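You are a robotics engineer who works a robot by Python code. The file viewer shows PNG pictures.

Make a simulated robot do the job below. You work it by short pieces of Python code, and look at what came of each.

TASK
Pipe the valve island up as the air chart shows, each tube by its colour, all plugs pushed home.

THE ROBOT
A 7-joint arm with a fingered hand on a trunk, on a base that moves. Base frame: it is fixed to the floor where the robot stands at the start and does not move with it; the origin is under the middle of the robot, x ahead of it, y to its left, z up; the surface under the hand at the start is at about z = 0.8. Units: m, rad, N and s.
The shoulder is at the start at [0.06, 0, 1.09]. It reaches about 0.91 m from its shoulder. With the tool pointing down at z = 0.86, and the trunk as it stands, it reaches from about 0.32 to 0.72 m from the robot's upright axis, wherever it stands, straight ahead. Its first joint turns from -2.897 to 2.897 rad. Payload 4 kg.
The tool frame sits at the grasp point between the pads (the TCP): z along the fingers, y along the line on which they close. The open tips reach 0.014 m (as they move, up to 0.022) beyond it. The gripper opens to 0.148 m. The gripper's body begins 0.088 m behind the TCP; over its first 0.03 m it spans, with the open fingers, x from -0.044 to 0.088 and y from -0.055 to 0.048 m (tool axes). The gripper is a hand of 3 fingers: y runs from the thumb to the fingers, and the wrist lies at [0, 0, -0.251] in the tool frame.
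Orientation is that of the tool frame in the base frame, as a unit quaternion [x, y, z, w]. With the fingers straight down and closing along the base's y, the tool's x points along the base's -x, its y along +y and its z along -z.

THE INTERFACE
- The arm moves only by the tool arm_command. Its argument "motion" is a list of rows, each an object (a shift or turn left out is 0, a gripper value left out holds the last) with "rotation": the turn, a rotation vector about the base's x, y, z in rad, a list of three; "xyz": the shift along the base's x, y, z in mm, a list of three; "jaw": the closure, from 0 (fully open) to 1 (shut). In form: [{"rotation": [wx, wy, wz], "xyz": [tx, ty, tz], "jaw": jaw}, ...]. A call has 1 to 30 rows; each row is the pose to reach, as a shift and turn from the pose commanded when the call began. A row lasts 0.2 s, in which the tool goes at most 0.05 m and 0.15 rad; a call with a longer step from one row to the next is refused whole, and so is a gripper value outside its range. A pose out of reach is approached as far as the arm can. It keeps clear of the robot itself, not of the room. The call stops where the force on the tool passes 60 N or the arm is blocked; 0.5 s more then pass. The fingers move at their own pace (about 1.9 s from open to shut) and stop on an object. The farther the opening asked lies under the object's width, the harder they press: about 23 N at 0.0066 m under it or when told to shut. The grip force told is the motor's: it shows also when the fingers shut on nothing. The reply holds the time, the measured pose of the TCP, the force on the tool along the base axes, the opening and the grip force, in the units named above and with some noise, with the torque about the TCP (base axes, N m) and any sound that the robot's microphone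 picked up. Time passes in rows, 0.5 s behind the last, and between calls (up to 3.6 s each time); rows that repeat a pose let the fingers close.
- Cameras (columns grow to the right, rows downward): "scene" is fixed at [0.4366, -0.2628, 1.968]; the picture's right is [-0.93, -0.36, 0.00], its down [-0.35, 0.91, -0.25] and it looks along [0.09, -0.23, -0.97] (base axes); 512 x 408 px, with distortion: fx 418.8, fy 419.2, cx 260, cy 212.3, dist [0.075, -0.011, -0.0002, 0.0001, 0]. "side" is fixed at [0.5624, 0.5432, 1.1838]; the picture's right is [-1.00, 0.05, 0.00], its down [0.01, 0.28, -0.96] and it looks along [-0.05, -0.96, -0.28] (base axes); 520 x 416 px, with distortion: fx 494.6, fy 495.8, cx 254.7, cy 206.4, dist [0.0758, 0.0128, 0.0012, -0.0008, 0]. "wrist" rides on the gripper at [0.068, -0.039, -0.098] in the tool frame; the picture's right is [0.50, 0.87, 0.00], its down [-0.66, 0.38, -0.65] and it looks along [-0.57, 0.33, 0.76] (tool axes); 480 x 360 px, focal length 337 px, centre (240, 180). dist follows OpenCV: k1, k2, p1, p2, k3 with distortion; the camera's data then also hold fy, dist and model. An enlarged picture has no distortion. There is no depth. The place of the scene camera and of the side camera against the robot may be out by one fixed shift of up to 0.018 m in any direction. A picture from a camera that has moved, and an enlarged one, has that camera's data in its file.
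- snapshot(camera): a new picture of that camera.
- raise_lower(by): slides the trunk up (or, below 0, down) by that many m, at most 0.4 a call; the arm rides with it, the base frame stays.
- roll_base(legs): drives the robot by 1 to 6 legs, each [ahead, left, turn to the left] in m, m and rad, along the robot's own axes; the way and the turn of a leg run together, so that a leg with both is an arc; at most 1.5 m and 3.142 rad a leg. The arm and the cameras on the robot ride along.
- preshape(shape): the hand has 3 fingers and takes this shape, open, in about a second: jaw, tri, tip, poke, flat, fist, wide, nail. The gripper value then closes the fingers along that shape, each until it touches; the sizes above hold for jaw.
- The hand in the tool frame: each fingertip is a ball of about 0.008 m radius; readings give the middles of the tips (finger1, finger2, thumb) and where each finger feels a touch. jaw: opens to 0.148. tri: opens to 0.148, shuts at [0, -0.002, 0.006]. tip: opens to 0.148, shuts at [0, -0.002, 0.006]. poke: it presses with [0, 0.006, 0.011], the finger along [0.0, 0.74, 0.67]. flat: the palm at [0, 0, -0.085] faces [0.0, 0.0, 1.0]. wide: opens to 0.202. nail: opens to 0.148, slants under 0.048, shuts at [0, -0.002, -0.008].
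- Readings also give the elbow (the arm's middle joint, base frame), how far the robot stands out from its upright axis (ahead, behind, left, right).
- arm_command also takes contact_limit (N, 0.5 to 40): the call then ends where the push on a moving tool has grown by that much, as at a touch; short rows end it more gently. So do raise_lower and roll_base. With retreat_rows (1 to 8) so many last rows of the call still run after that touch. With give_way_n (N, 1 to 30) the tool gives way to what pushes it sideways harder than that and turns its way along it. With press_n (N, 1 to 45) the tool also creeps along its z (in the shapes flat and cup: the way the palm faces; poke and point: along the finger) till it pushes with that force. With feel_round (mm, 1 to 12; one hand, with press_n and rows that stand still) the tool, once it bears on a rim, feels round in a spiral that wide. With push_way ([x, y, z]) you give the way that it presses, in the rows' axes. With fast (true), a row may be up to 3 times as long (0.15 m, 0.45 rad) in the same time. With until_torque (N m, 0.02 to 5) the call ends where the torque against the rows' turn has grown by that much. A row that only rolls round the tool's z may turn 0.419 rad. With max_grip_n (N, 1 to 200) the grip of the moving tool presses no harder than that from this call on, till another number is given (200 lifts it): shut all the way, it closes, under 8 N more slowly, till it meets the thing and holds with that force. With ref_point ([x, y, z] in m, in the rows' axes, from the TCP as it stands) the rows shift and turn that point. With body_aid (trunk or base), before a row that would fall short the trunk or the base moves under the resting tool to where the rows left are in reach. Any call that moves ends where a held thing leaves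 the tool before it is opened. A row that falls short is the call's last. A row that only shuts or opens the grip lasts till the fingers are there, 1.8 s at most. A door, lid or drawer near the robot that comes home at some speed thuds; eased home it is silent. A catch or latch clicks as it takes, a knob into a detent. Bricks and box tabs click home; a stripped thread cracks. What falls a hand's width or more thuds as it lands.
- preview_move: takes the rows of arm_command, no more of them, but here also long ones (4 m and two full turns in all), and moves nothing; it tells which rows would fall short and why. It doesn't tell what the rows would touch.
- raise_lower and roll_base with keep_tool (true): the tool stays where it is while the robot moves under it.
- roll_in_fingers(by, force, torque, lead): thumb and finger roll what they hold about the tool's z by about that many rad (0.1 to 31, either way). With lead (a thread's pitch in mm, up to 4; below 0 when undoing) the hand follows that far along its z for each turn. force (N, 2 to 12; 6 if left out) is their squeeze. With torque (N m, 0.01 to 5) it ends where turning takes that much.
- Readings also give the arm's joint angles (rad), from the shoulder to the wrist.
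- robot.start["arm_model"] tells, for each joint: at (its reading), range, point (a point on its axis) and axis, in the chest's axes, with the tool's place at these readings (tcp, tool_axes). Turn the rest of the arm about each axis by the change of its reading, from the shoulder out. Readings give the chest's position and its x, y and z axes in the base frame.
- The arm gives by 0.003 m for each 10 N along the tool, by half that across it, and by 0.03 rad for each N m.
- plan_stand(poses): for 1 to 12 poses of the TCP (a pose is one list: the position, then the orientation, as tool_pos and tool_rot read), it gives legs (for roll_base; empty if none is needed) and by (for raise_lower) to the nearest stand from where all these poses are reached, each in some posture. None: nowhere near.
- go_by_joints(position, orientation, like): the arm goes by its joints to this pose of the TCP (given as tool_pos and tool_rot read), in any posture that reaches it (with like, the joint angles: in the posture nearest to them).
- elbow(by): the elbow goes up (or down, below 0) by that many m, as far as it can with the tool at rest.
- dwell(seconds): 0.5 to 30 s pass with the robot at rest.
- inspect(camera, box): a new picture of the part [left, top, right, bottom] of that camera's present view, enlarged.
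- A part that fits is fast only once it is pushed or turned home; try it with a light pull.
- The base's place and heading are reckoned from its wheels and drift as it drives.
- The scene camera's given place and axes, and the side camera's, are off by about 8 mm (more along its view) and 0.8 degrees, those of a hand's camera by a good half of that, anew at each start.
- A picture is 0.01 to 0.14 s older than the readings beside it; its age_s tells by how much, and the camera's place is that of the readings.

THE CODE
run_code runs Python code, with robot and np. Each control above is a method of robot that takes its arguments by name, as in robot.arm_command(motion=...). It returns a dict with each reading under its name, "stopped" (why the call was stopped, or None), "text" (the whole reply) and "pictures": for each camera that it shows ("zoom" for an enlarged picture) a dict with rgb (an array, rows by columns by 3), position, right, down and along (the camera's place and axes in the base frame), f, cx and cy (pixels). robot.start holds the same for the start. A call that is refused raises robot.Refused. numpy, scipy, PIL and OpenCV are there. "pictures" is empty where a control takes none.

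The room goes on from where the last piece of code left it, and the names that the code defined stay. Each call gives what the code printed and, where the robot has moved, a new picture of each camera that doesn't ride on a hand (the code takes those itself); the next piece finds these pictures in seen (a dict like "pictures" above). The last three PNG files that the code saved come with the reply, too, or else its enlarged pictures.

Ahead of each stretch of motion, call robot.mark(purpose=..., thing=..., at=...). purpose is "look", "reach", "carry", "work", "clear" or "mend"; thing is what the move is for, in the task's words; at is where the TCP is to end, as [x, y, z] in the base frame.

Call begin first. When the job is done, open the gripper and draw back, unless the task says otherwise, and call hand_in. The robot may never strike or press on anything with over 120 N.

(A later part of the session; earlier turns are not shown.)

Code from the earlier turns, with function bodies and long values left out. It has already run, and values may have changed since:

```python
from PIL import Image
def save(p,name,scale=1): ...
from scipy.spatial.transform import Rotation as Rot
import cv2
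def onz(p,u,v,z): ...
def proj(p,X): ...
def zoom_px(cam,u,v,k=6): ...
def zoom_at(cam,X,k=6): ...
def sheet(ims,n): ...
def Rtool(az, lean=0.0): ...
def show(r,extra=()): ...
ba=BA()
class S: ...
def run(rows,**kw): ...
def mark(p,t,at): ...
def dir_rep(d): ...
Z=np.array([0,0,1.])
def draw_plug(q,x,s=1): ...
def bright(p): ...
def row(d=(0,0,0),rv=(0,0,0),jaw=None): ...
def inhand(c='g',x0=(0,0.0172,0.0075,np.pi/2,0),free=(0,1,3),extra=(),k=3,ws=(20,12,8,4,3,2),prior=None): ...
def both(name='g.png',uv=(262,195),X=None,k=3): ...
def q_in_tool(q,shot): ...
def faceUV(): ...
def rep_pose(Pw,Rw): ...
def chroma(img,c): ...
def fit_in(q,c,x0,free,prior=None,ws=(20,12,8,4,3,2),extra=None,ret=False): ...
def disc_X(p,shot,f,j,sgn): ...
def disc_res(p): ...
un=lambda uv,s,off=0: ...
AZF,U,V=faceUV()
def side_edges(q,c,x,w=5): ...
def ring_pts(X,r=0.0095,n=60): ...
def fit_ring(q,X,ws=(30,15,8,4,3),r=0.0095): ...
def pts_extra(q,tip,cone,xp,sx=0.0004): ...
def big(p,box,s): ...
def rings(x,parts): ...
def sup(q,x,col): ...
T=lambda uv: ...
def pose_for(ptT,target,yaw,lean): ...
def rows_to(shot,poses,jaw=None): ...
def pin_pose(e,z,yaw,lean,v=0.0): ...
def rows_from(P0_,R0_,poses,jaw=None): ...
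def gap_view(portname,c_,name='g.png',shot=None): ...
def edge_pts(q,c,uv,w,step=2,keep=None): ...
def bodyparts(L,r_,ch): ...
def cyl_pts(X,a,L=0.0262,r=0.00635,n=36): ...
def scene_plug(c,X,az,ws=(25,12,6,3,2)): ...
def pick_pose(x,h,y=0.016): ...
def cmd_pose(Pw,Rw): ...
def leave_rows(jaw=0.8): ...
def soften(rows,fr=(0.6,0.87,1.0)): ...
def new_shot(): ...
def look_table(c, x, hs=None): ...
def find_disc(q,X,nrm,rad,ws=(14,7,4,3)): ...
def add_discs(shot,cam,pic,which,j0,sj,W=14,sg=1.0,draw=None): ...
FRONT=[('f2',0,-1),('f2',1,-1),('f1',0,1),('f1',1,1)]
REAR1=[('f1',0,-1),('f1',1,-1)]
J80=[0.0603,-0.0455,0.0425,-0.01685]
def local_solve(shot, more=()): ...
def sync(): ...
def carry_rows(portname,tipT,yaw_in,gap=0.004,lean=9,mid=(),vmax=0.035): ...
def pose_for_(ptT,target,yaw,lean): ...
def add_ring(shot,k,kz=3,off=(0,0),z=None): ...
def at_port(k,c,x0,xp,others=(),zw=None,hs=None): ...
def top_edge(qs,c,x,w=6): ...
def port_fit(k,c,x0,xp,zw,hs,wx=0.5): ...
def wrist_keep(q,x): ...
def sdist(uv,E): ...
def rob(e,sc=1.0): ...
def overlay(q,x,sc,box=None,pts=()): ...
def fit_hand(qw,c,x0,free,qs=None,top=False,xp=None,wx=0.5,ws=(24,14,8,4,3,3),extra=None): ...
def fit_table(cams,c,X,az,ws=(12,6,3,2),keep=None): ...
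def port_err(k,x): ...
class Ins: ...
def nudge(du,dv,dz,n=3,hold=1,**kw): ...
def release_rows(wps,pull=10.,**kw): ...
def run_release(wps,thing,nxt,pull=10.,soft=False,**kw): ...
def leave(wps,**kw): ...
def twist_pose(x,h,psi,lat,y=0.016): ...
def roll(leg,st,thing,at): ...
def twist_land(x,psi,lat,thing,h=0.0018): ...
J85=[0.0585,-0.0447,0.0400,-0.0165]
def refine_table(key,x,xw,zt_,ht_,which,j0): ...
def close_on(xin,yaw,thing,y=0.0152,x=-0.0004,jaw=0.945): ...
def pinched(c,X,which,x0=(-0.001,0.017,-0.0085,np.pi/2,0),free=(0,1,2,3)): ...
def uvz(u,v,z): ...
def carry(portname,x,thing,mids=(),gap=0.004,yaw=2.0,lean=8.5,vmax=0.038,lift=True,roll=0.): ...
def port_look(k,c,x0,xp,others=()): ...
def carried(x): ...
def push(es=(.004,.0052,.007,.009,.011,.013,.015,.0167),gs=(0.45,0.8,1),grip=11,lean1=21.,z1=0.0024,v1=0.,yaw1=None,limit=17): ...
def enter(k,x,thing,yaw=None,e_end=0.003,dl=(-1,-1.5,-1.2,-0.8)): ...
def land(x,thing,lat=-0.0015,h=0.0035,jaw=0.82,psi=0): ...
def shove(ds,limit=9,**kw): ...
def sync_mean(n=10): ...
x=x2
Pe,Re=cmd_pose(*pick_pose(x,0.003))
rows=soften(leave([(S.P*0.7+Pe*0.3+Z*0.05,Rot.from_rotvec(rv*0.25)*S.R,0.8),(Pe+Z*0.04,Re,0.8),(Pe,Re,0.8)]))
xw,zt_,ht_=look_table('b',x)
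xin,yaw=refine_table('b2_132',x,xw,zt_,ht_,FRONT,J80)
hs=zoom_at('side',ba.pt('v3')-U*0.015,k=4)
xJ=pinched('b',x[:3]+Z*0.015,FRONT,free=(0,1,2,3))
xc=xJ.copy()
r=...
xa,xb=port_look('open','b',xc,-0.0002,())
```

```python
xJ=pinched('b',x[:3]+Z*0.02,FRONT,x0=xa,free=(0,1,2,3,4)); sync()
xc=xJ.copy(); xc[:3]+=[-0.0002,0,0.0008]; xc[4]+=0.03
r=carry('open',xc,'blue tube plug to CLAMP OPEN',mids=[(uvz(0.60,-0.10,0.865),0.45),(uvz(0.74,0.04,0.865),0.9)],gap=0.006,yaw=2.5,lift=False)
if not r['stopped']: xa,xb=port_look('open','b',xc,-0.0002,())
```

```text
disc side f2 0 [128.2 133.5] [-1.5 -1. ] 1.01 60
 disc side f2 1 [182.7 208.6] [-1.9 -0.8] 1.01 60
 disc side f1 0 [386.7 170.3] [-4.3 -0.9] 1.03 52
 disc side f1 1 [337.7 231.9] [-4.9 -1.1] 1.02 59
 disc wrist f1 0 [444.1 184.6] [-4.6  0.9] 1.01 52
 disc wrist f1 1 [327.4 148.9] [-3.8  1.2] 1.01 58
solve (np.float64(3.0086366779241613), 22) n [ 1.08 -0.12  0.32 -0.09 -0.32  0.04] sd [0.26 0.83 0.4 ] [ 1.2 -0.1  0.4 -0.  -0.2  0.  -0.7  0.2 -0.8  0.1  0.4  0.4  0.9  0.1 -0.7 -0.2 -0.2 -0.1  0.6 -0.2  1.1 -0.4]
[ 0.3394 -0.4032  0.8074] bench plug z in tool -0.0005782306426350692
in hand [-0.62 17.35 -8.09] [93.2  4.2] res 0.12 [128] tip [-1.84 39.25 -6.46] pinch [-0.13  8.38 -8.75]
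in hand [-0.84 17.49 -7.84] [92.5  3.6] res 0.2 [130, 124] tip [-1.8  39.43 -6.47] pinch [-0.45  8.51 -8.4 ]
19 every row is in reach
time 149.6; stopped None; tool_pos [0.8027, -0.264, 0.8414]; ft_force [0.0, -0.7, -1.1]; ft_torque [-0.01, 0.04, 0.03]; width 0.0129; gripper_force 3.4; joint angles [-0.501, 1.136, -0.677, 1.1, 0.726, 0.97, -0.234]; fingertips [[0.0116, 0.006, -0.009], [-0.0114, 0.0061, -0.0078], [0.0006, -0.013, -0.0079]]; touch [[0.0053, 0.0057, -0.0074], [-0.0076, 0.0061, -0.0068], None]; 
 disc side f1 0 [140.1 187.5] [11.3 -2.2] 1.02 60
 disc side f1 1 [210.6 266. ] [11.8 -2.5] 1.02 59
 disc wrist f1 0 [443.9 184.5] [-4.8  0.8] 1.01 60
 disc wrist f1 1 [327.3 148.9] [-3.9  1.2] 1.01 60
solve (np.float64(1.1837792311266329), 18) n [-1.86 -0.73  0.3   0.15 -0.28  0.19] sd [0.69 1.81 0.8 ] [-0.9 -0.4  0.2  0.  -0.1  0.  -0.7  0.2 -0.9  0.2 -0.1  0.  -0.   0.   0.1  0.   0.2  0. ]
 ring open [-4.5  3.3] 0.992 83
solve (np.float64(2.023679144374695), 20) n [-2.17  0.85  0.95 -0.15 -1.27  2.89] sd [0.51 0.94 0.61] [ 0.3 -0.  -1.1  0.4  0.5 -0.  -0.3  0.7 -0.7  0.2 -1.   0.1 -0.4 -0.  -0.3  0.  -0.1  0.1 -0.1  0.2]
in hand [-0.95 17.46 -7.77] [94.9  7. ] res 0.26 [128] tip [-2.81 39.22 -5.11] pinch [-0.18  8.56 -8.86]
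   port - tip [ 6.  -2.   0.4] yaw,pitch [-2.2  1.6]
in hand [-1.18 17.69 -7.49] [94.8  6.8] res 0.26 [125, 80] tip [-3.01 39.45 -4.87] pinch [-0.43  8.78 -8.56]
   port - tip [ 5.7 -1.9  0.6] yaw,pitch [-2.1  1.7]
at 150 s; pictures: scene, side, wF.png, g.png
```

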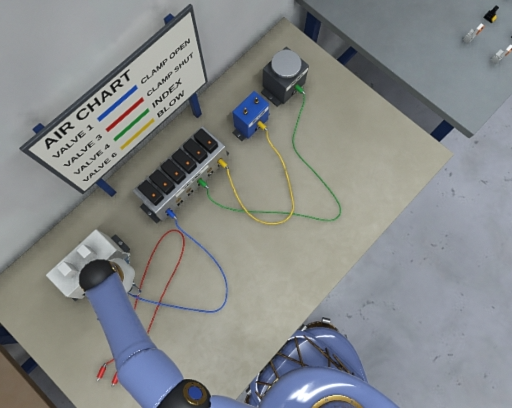

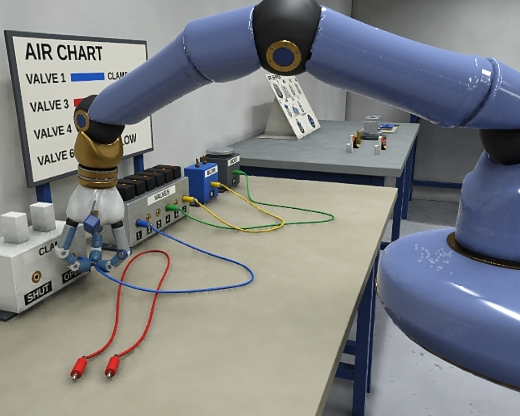

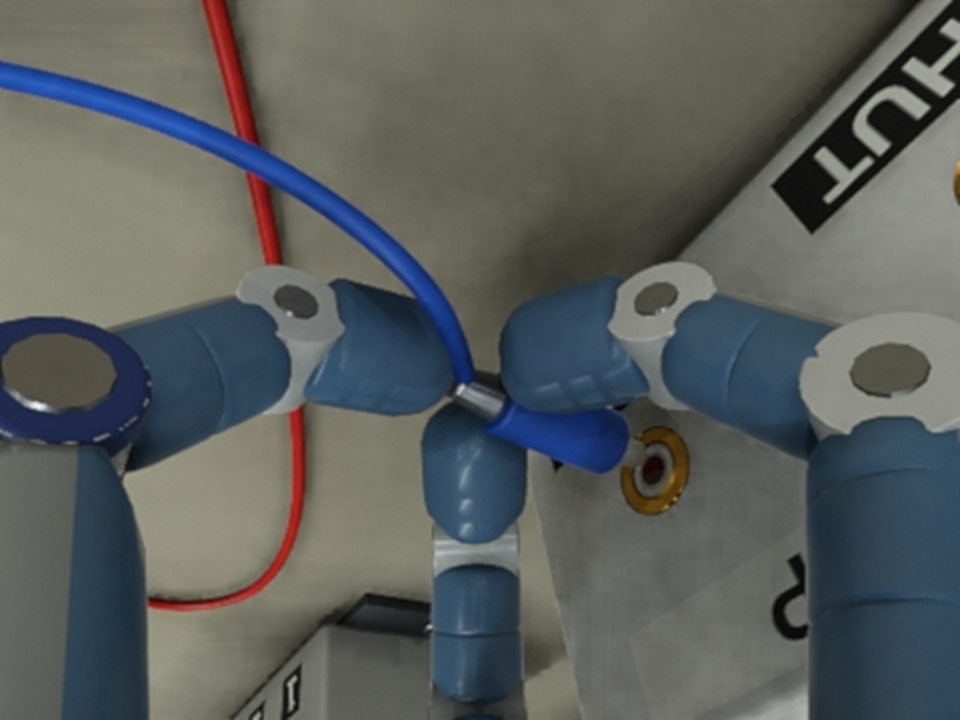

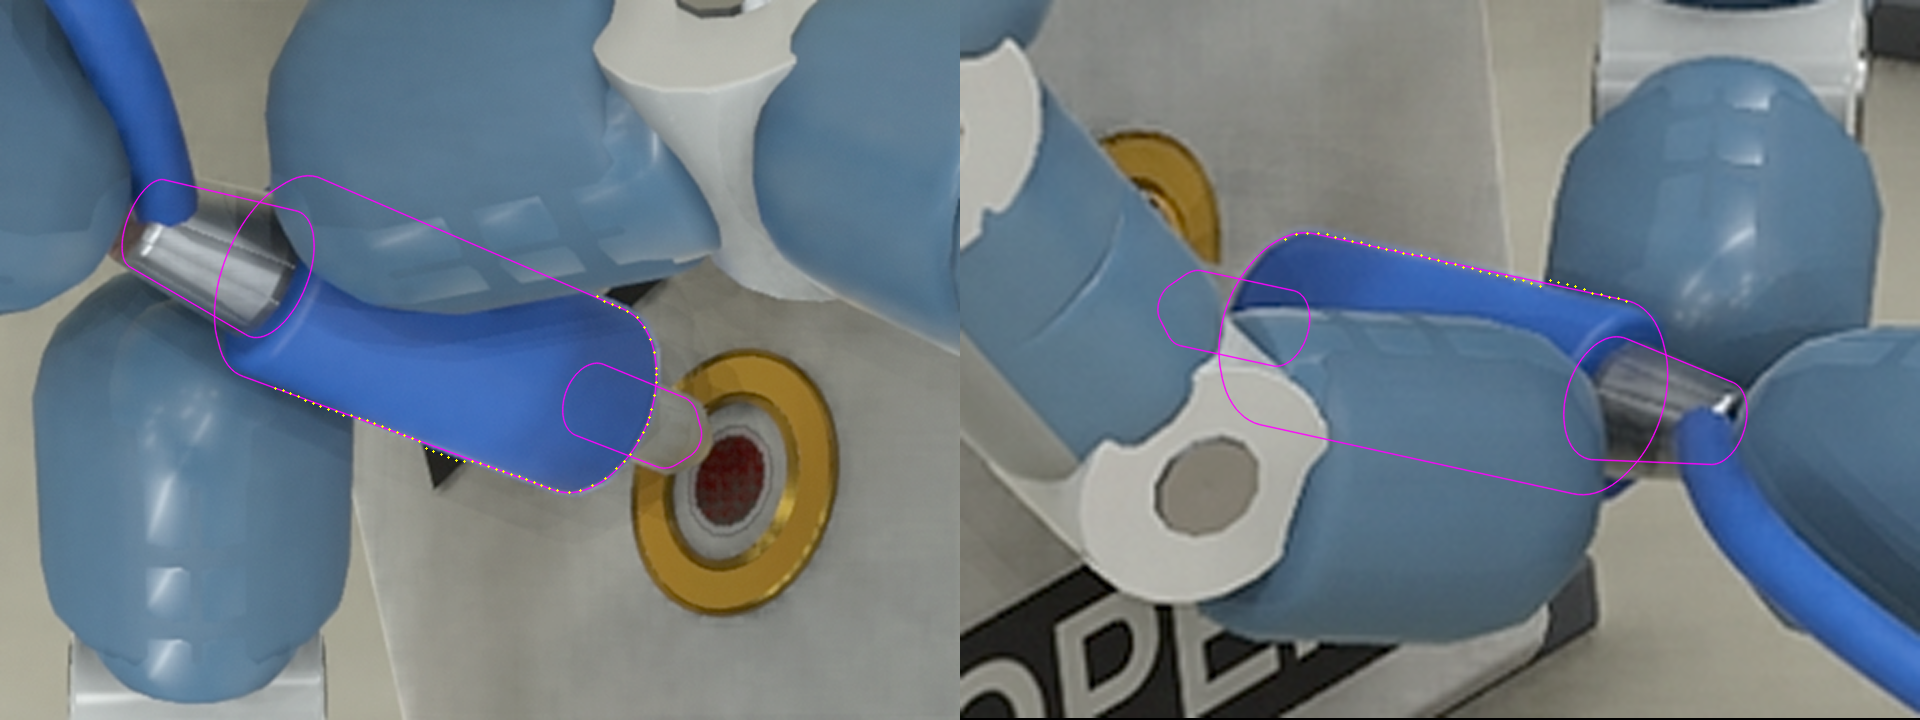

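```python
x=(xa+xb)/2
r=enter('open',x,'blue tube plug into CLAMP OPEN',yaw=4.0,dl=(0,0,0.2,0.4))
```

```text
[[0.7, -3.4, 0.6], [3.5, -4.6, 0.6], [5.4, -5.4, 0.5], [7.1, -6.1, 0.4]]
time 150.8; stopped None; tool_pos [0.81, -0.2713, 0.8397]; ft_force [-1.1, -0.3, -0.4]; ft_torque [0.03, 0.02, 0.02]; width 0.0129; gripper_force 3.3; joint angles [-0.482, 1.155, -0.675, 1.054, 0.717, 0.983, -0.241]; touch [[0.0064, 0.0062, -0.0082], [-0.0067, 0.0052, -0.0069], None]; 
F [-0.9 -0.7 -0.4]
at 151 s; pictures: scene, side, g.png
```

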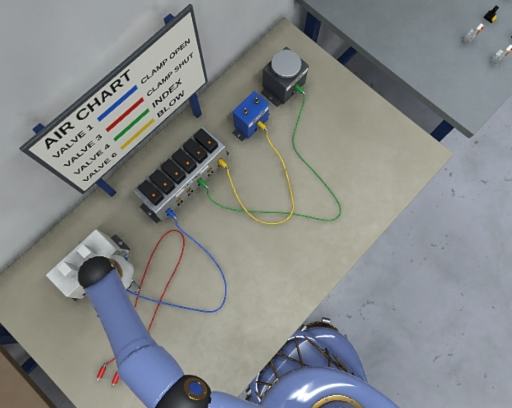

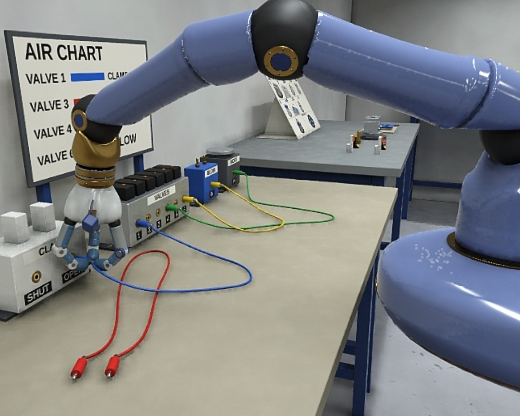

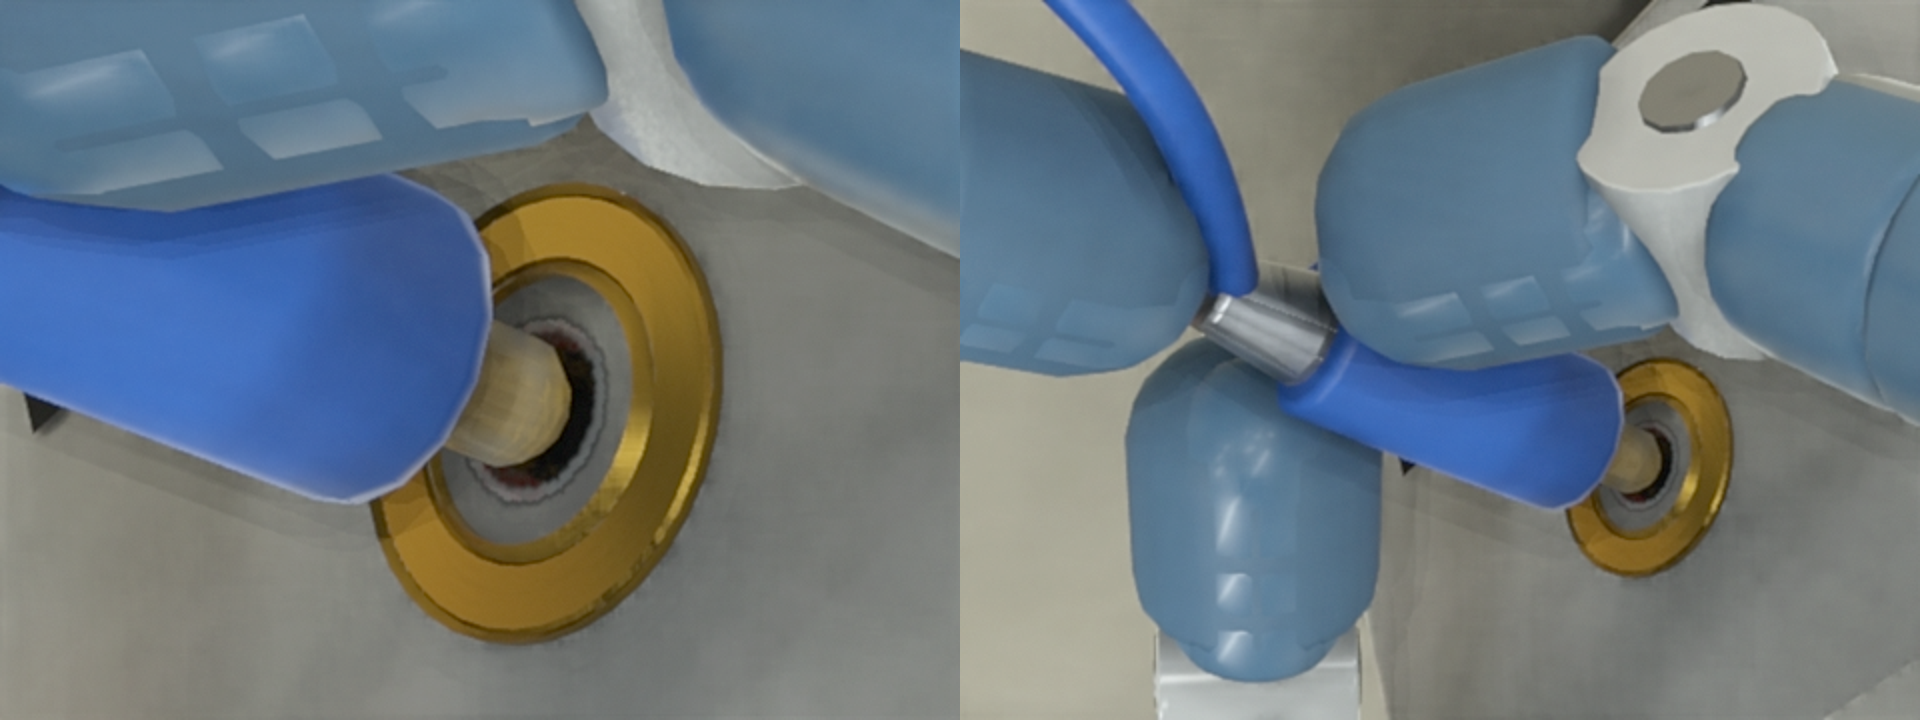

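```python
r=push(limit=15,z1=0.0030,es=(.0045,.006,.0075,.009,.011,.013,.015,.0165))
```

```text
[-29.    0.5  -1.1] [[1.5, -0.9, 1.2], [3.1, -1.7, 2.2], [4.7, -2.4, 2.8], [6.3, -3.1, 2.8], [8.4, -4.0, 2.8], [10.6, -4.9, 2.9], [12.7, -5.7, 2.9], [14.3, -6.4, 3.0]]
time 152.9; stopped None; tool_pos [0.82, -0.2766, 0.844]; ft_force [-8.6, 4.0, -3.6]; ft_torque [-0.01, -0.01, -0.01]; width 0.0116; gripper_force 11.5; joint angles [-0.522, 1.051, -0.618, 1.3, 0.803, 0.644, -0.38]; fingertips [[0.0117, 0.0031, -0.0086], [-0.0122, 0.0031, -0.0103], [-0.0004, -0.0128, -0.0109]]; touch [[0.0048, 0.0028, -0.0061], [-0.0065, 0.0034, -0.0053], [0.0009, -0.0076, -0.0084]]; 
['heard: snap']
ring [22.   6.8] 1.023
at 153 s; pictures: scene, side, g.png
```

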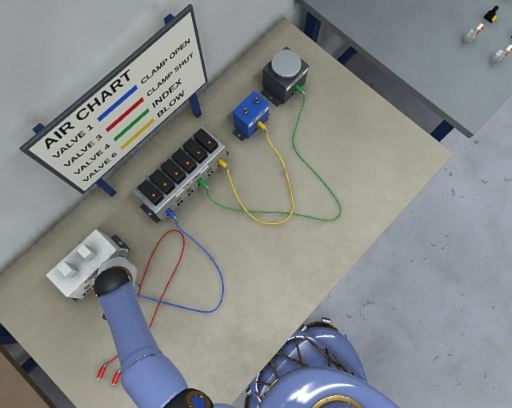

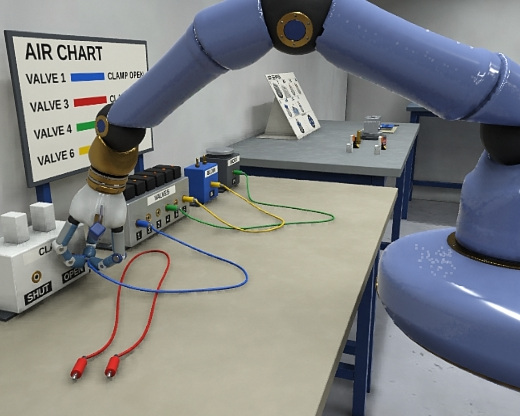

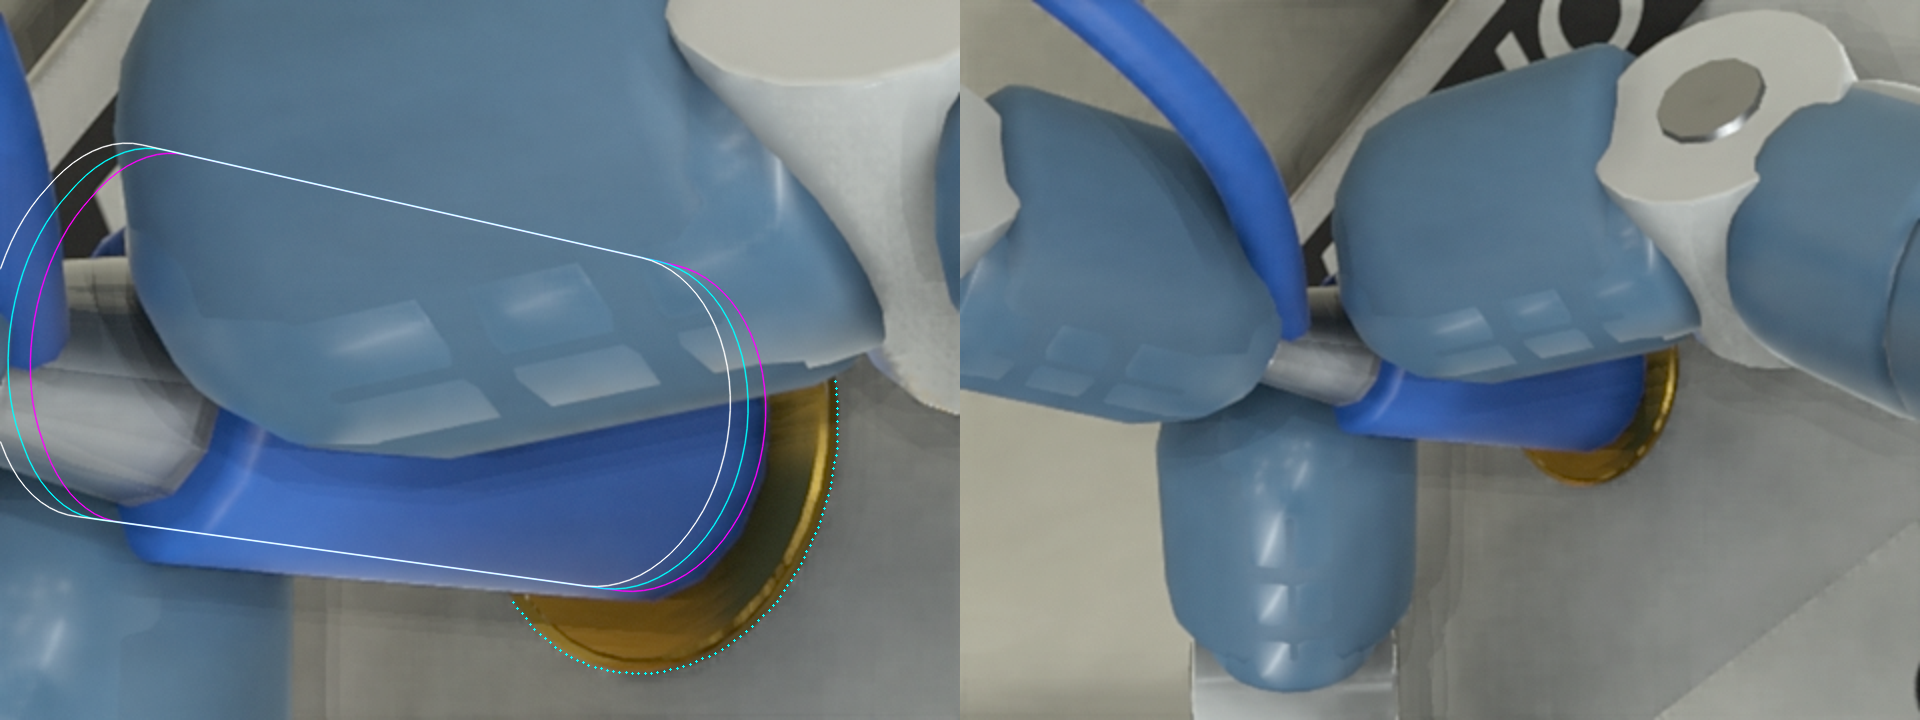

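```python
r=run_release([],'blue tube plug in CLAMP OPEN',None,pull=6.5)
f=np.array(r['ft_force']); print('F',f@dir_rep(U))
PR={}
for k in ('r1','r2'):
    qs=ba.cam('side',zoom_at('side',ba.pt(k),k=4)); q=ba.cam('scene',zoom_at('scene',ba.pt(k))); x=fit_table([qs],'r',ba.pt(k),np.radians(92),ws=(20,10,5,3,2)); x=fit_table([q,qs],'r',x[:3],x[3],ws=(6,3,2)); PR[k]=(x,q,qs)
x1,x2=PR['r1'][0],PR['r2'][0]; R1=Rtool(x1[3]); print('r2 in r1 frame',R1.inv().apply(x2[:3]-x1[:3])*1000)
Image.fromarray(sheet([draw_plug(PR['r1'][1],x1,1.8),draw_plug(PR['r1'][2],x1,1.8)],2)).save('g.png')
```

```text
time 153.7; stopped None; tool_pos [0.8186, -0.2765, 0.8442]; ft_force [0.1, 1.8, -2.5]; ft_torque [0.02, 0.03, 0.01]; width 0.0096; gripper_force 7.4; joint angles [-0.525, 1.038, -0.614, 1.323, 0.805, 0.628, -0.389]; touch [[0.0058, 0.005, -0.0063], [-0.0057, 0.0046, -0.005], [-0.0005, -0.0052, -0.0077]]; 
ring [ 3.9 -0.1] 1.015
F -0.6121917031344778
plug [ 0.7528 -0.0199  0.8079] moved [ 0.1 -0.2] az 90.4 res 0.16 132
plug [ 0.7528 -0.0198  0.8079] moved [-0.1  0.2] az 90.4 res 0.21 278
plug [ 0.7124 -0.0204  0.8079] moved [ 0.  -0.4] az 91.2 res 0.14 129
plug [ 0.7124 -0.0203  0.8079] moved [-0.   0.2] az 91.1 res 0.21 274
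r2 in r1 frame [40.3634 -0.2567  0.    ]
at 154 s; pictures: scene, side, gap.png, g.png
```

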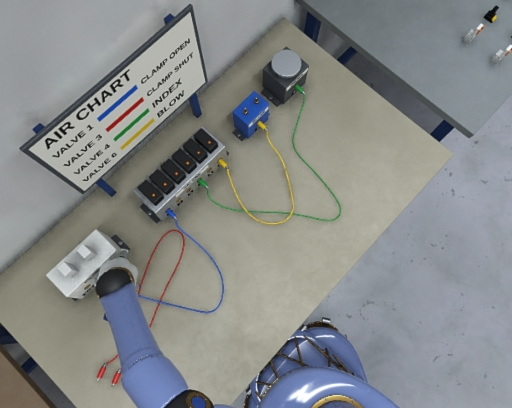

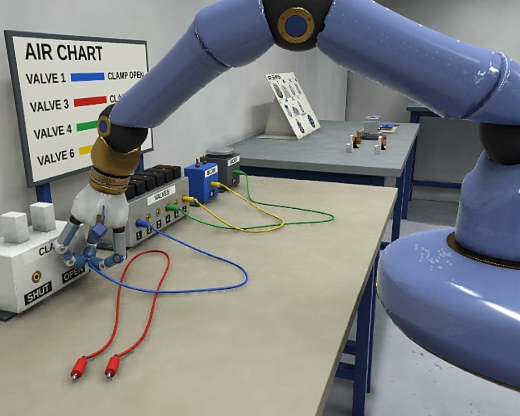

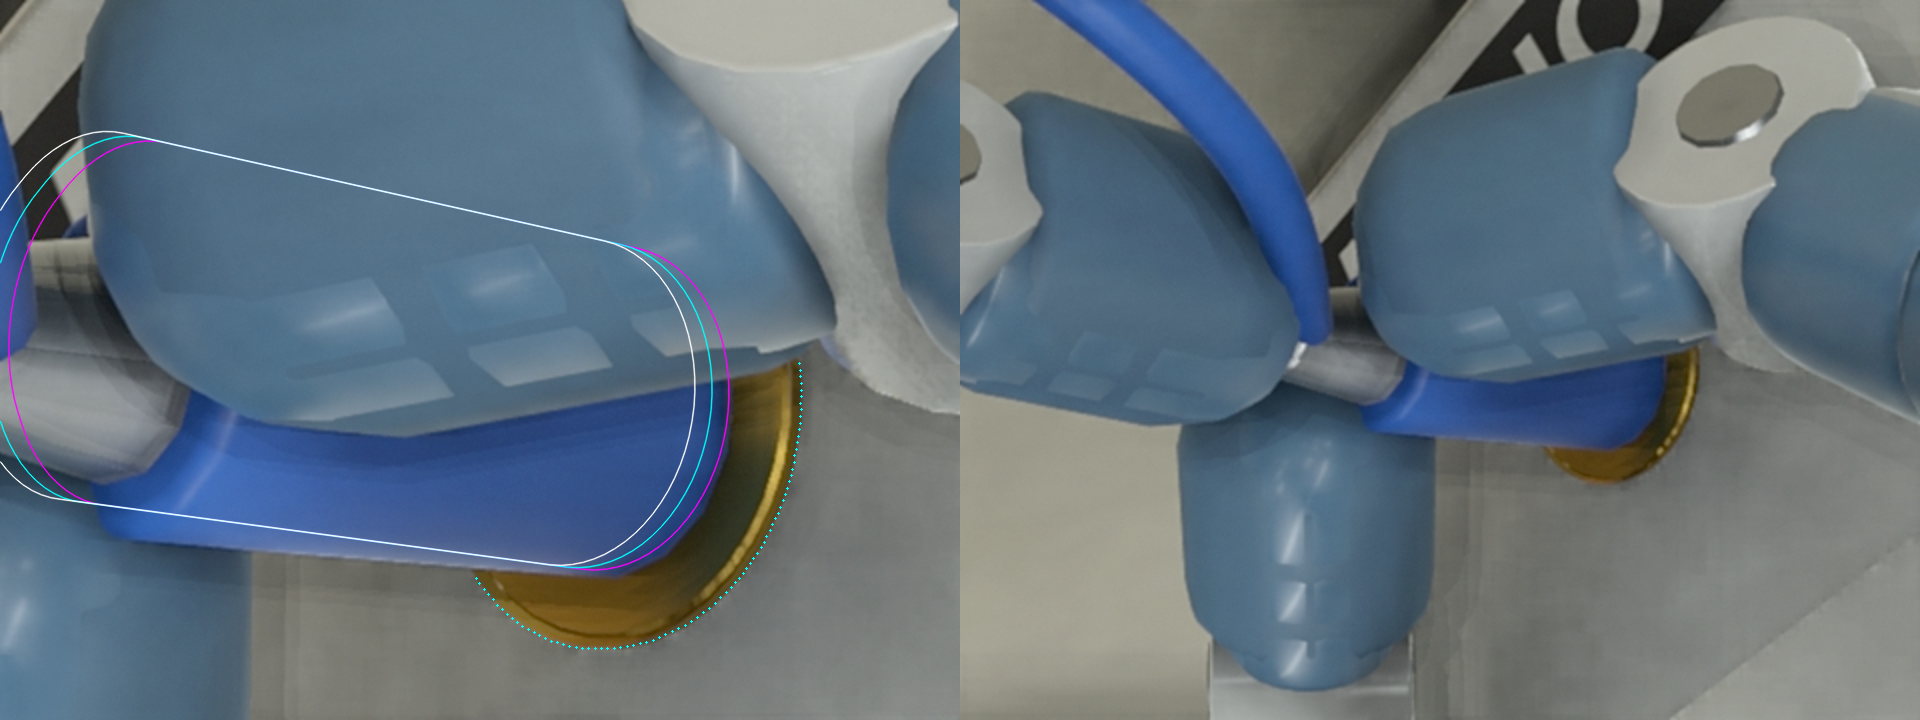

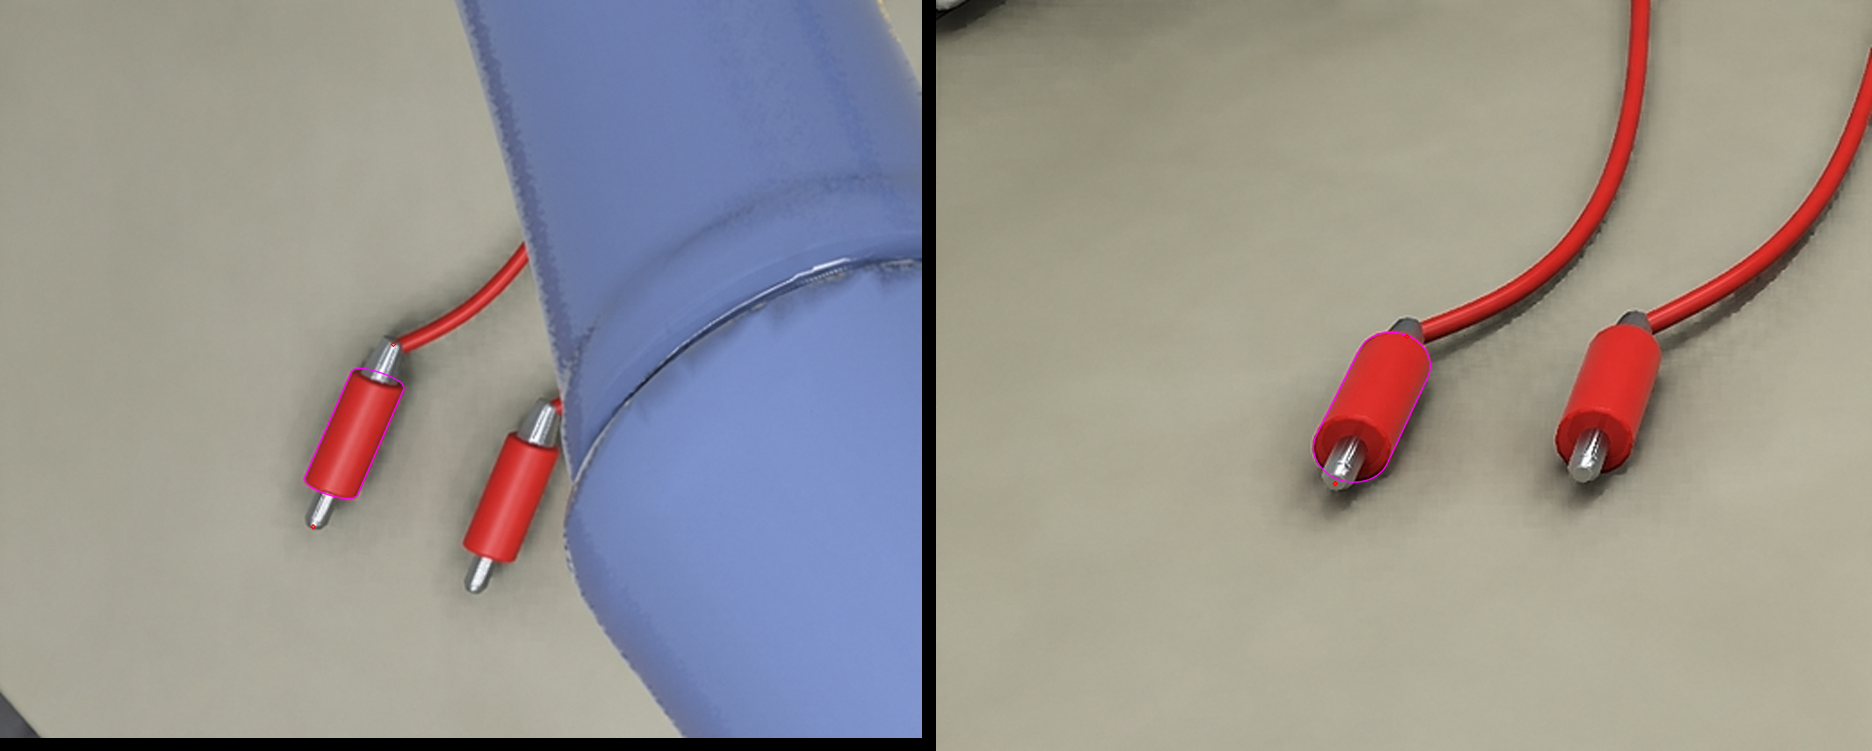

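```python
Pe,Re=cmd_pose(*twist_pose(x2,0.035,27,-0.0045)); rv=(Re*S.R.inv()).as_rotvec(); print(np.degrees(rv))
rows=leave([(S.P*0.6+Pe*0.4-dir_rep(U)*0.02+Z*0.04,Rot.from_rotvec(rv*0.25)*S.R,0.8),(Pe,Re,0.82)],wmax=0.145); print(len(rows),robot.preview_move(motion=rows)['text'])
mark('reach','red tube, first plug',Pe)
r=run(rows); show(r,['touch','fingertips'])
w,nm=new_shot(); q=ba.cam('wrist',w,nm); im=big(w,(0,0,480,360),2).copy()
for x_ in (x1,x2):
    u,v=proj(q,x_[:3]); cv2.circle(im,(int(u*2),int(v*2)),6,(255,0,255),2)
Image.fromarray(im).save('a.png'); hs=zoom_at('side',ba.tool(nm)[0]+Z*0.01,k=3); save(hs,'b.png',1.6)
```

```text
[-20.1601  17.602  135.0081]
22 every row is in reach
fingertips at the last pose, as now bent (base frame): [[0.714, -0.047, 0.843], [0.735, -0.036, 0.843], [0.732, -0.055, 0.845]]
time 159.0; stopped None; tool_pos [0.7272, -0.0445, 0.8348]; ft_force [0.1, 0.6, -0.1]; ft_torque [0.0, 0.02, -0.04]; width 0.0286; gripper_force 0.0; joint angles [-0.609, 0.887, -0.124, 1.412, 0.136, 0.857, -2.014]; touch None; fingertips [[0.0194, 0.0106, -0.0076], [-0.0185, 0.0107, -0.0081], [0.0001, -0.0211, -0.0071]];
at 159 s; pictures: scene, side, a.png, b.png
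```

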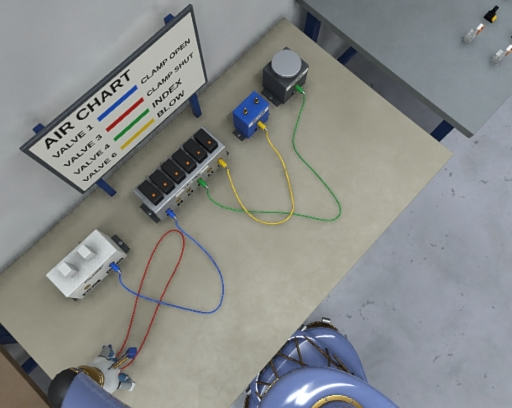

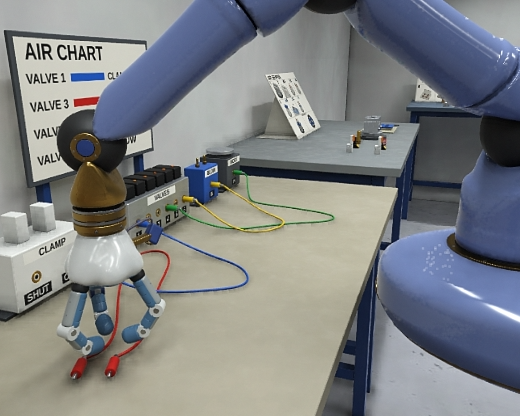

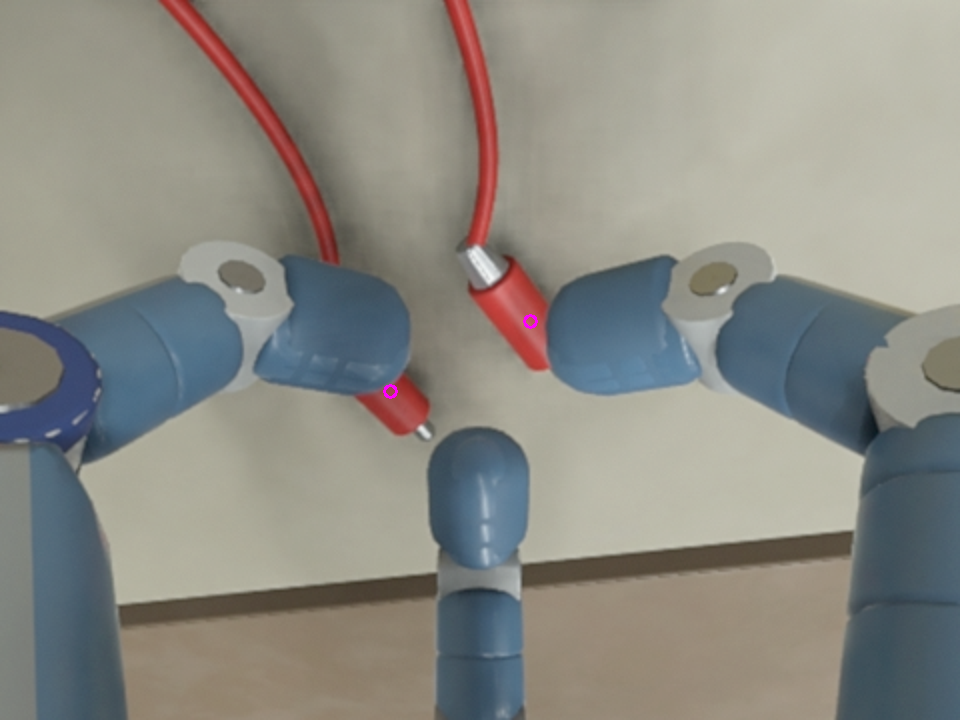

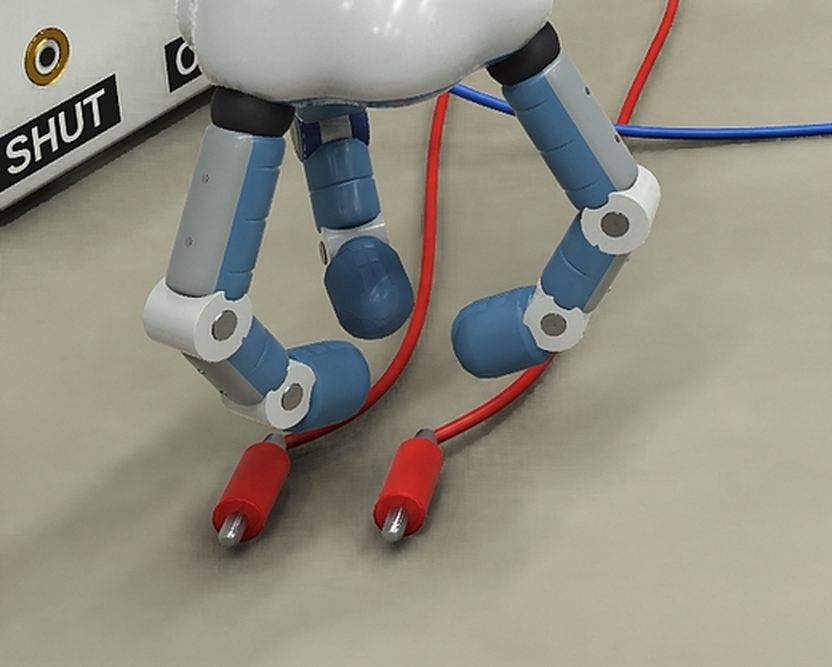

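```python
z=zoom_px('wrist',255,155,k=4); qz=ba.cam('wrist',z,nm); X=onz(q,260,157,ba.p['zplug'][0])
xw=fit_table([qz],'r',X,x2[3],ws=(20,10,5,3,2)); print('shift',(xw[:2]-x2[:2])*1000,np.degrees(xw[3]-x2[3]))
Image.fromarray(draw_plug(qz,xw,2)).save('g.png')
J82=[0.0598,-0.0453,0.0420,-0.0167]
add_discs(nm,'side',hs,FRONT,J82,0.001,W=20); add_discs(nm,'wrist',S.w,REAR1,J82,0.001,W=8)
ba.pr['n_'+nm]=(np.zeros(6),np.array([.003]*3+[.004]*3)); local_solve(nm)
print(proj(ba.cam('wrist',z,nm),x2[:3]),proj(qz,xw[:3]))
ba.add('r2_159',x2[:2],0.0005); ba.obs.append(('r2_159','wrist',z,*proj(qz,xw[:3]),3,nm)); local_solve(nm,('r2_159',))
print(ba.tool(nm)[0],twist_pose(x2,0.035,27,-0.0045)[0],ba.pt('r2_159')-x2[:3])
```

```text
plug [ 0.7133 -0.0234  0.8079] moved [-0.1  0.2] az 91.0 res 0.31 261
shift [ 0.8829 -3.0871] -0.17553781002255997
 disc side f2 0 [139.8 203.1] [-3.   5.1] 1.03 60
 disc side f2 1 [182.2 247.9] [-2.9  6.3] 1.02 60
 disc side f1 0 [383.9 139.9] [2.5 3.6] 1.0 60
 disc side f1 1 [345.5 202.6] [2.5 4.5] 1.01 60
 disc wrist f1 1 [355.9 138.9] [ 3.  -1.6] 1.04 34
solve (np.float64(1.3966526118370064), 20) n [-0.31  2.28 -0.63 -0.03 -0.11 -0.33] sd [0.7  2.42 1.45] [-0.1  0.8 -0.2 -0.  -0.  -0.1  0.9 -0.2  1.   0.2  0.1  0.1  0.4 -0.2 -0.3  0.  -0.3  0.1  0.2 -0.1]
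[269.6431 194.8831] [261.4118 188.8957]
solve (np.float64(1.5539135926930365), 24) n [-0.6   3.18 -0.16  0.1   0.29 -0.48] sd [0.27 0.5  0.46] [ 0.2 -0.1 -0.2  1.1 -0.1  0.   0.1 -0.1  0.8 -0.2  0.9  0.1  0.3 -0.   0.2  0.1  0.4 -0.1 -0.2 -0.  -0.1  0.1  0.1 -0. ]
[ 0.7156 -0.0347  0.8352] [ 0.7172 -0.0362  0.8352] [ 0.0002 -0.      0.    ]
at 159 s; pictures: g.png
```

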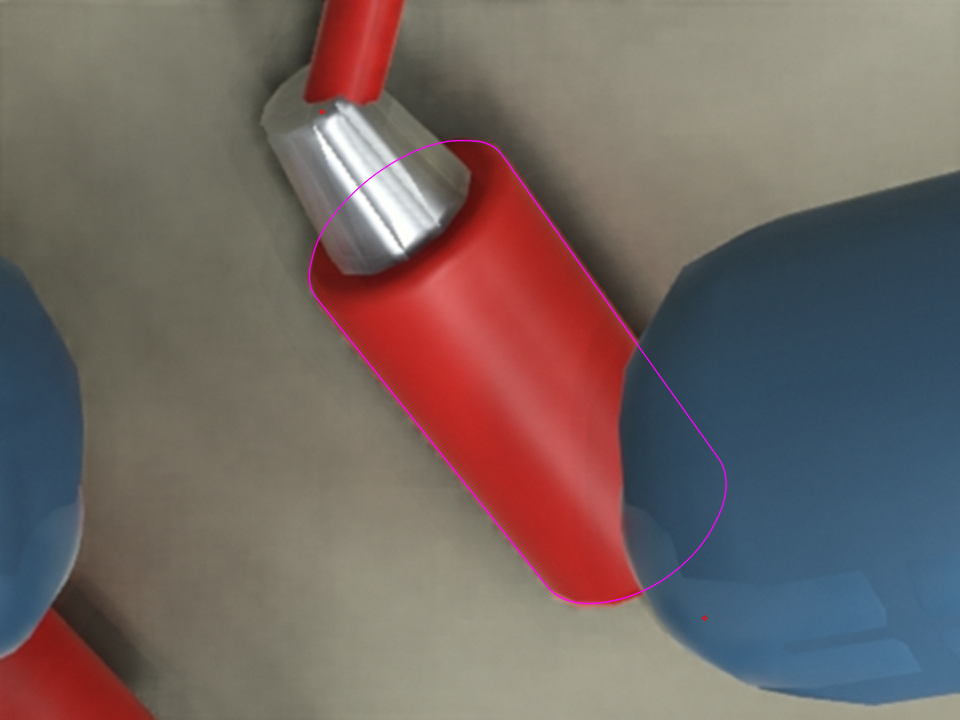

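```python
sync()
r=twist_land(x2,27,-0.0045,'red tube, first plug',h=0.0016)
xw,zt_,ht_=look_table('r',x2)
xin,yaw=refine_table('r2_162',x2,xw,zt_,ht_,FRONT,J85)
z=zoom_px('wrist',240,185,k=2); save(z,'a.png',2)
```

```text
9
time 161.3; stopped None; tool_pos [0.724, -0.0474, 0.8006]; ft_force [-0.2, 0.0, -0.4]; ft_torque [0.0, 0.01, 0.01]; width 0.022; gripper_force 0.1; joint angles [-0.677, 0.948, -0.229, 1.436, 0.262, 0.78, -1.627]; touch None; fingertips [[0.0161, 0.0094, -0.0096], [-0.0148, 0.0091, -0.0089], [-0.0001, -0.0197, -0.008]]; 
plug [ 0.7135 -0.0227  0.8079] moved [ 1.1 -2.4] az 90.3 res 0.26 194
tool [ 0.7137 -0.0386  0.8017] in tool [-0.0846 15.9126 -6.2856] 90.7693701508139
 disc side f2 1 [ 74.8 256.3] [2.4 7. ] 1.03 60
 disc side f1 0 [440.7 150. ] [6.4 5.7] 1.03 60
 disc side f1 1 [378.  246.9] [5.6 6.6] 1.04 60
 disc wrist f1 0 [468.7 182.1] [ 0.8 -0.5] 1.02 37
 disc wrist f1 1 [345.4 142.3] [-0.4 -0.8] 1.01 51
solve (np.float64(3.831111093416742), 24) n [-1.27  1.94  0.11 -0.11 -0.36  0.45] sd [0.18 0.41 0.3 ] [ 0.2  0.3 -1.4  2.2  0.1 -0.1 -0.2  0.2 -0.2 -0.6  0.3  0.1  0.2  0.4  0.4 -0.2 -0.5 -0.1 -0.2  0.1  0.2 -0.4  0.7 -0.2]
[ 0.7124 -0.0367  0.8018] [-0.2147 16.0467 -6.1753] 0.7953443822234009 [ 0.0588 -0.0446  0.0402 -0.0161]
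at 162 s; pictures: scene, side, g.png, a.png
```

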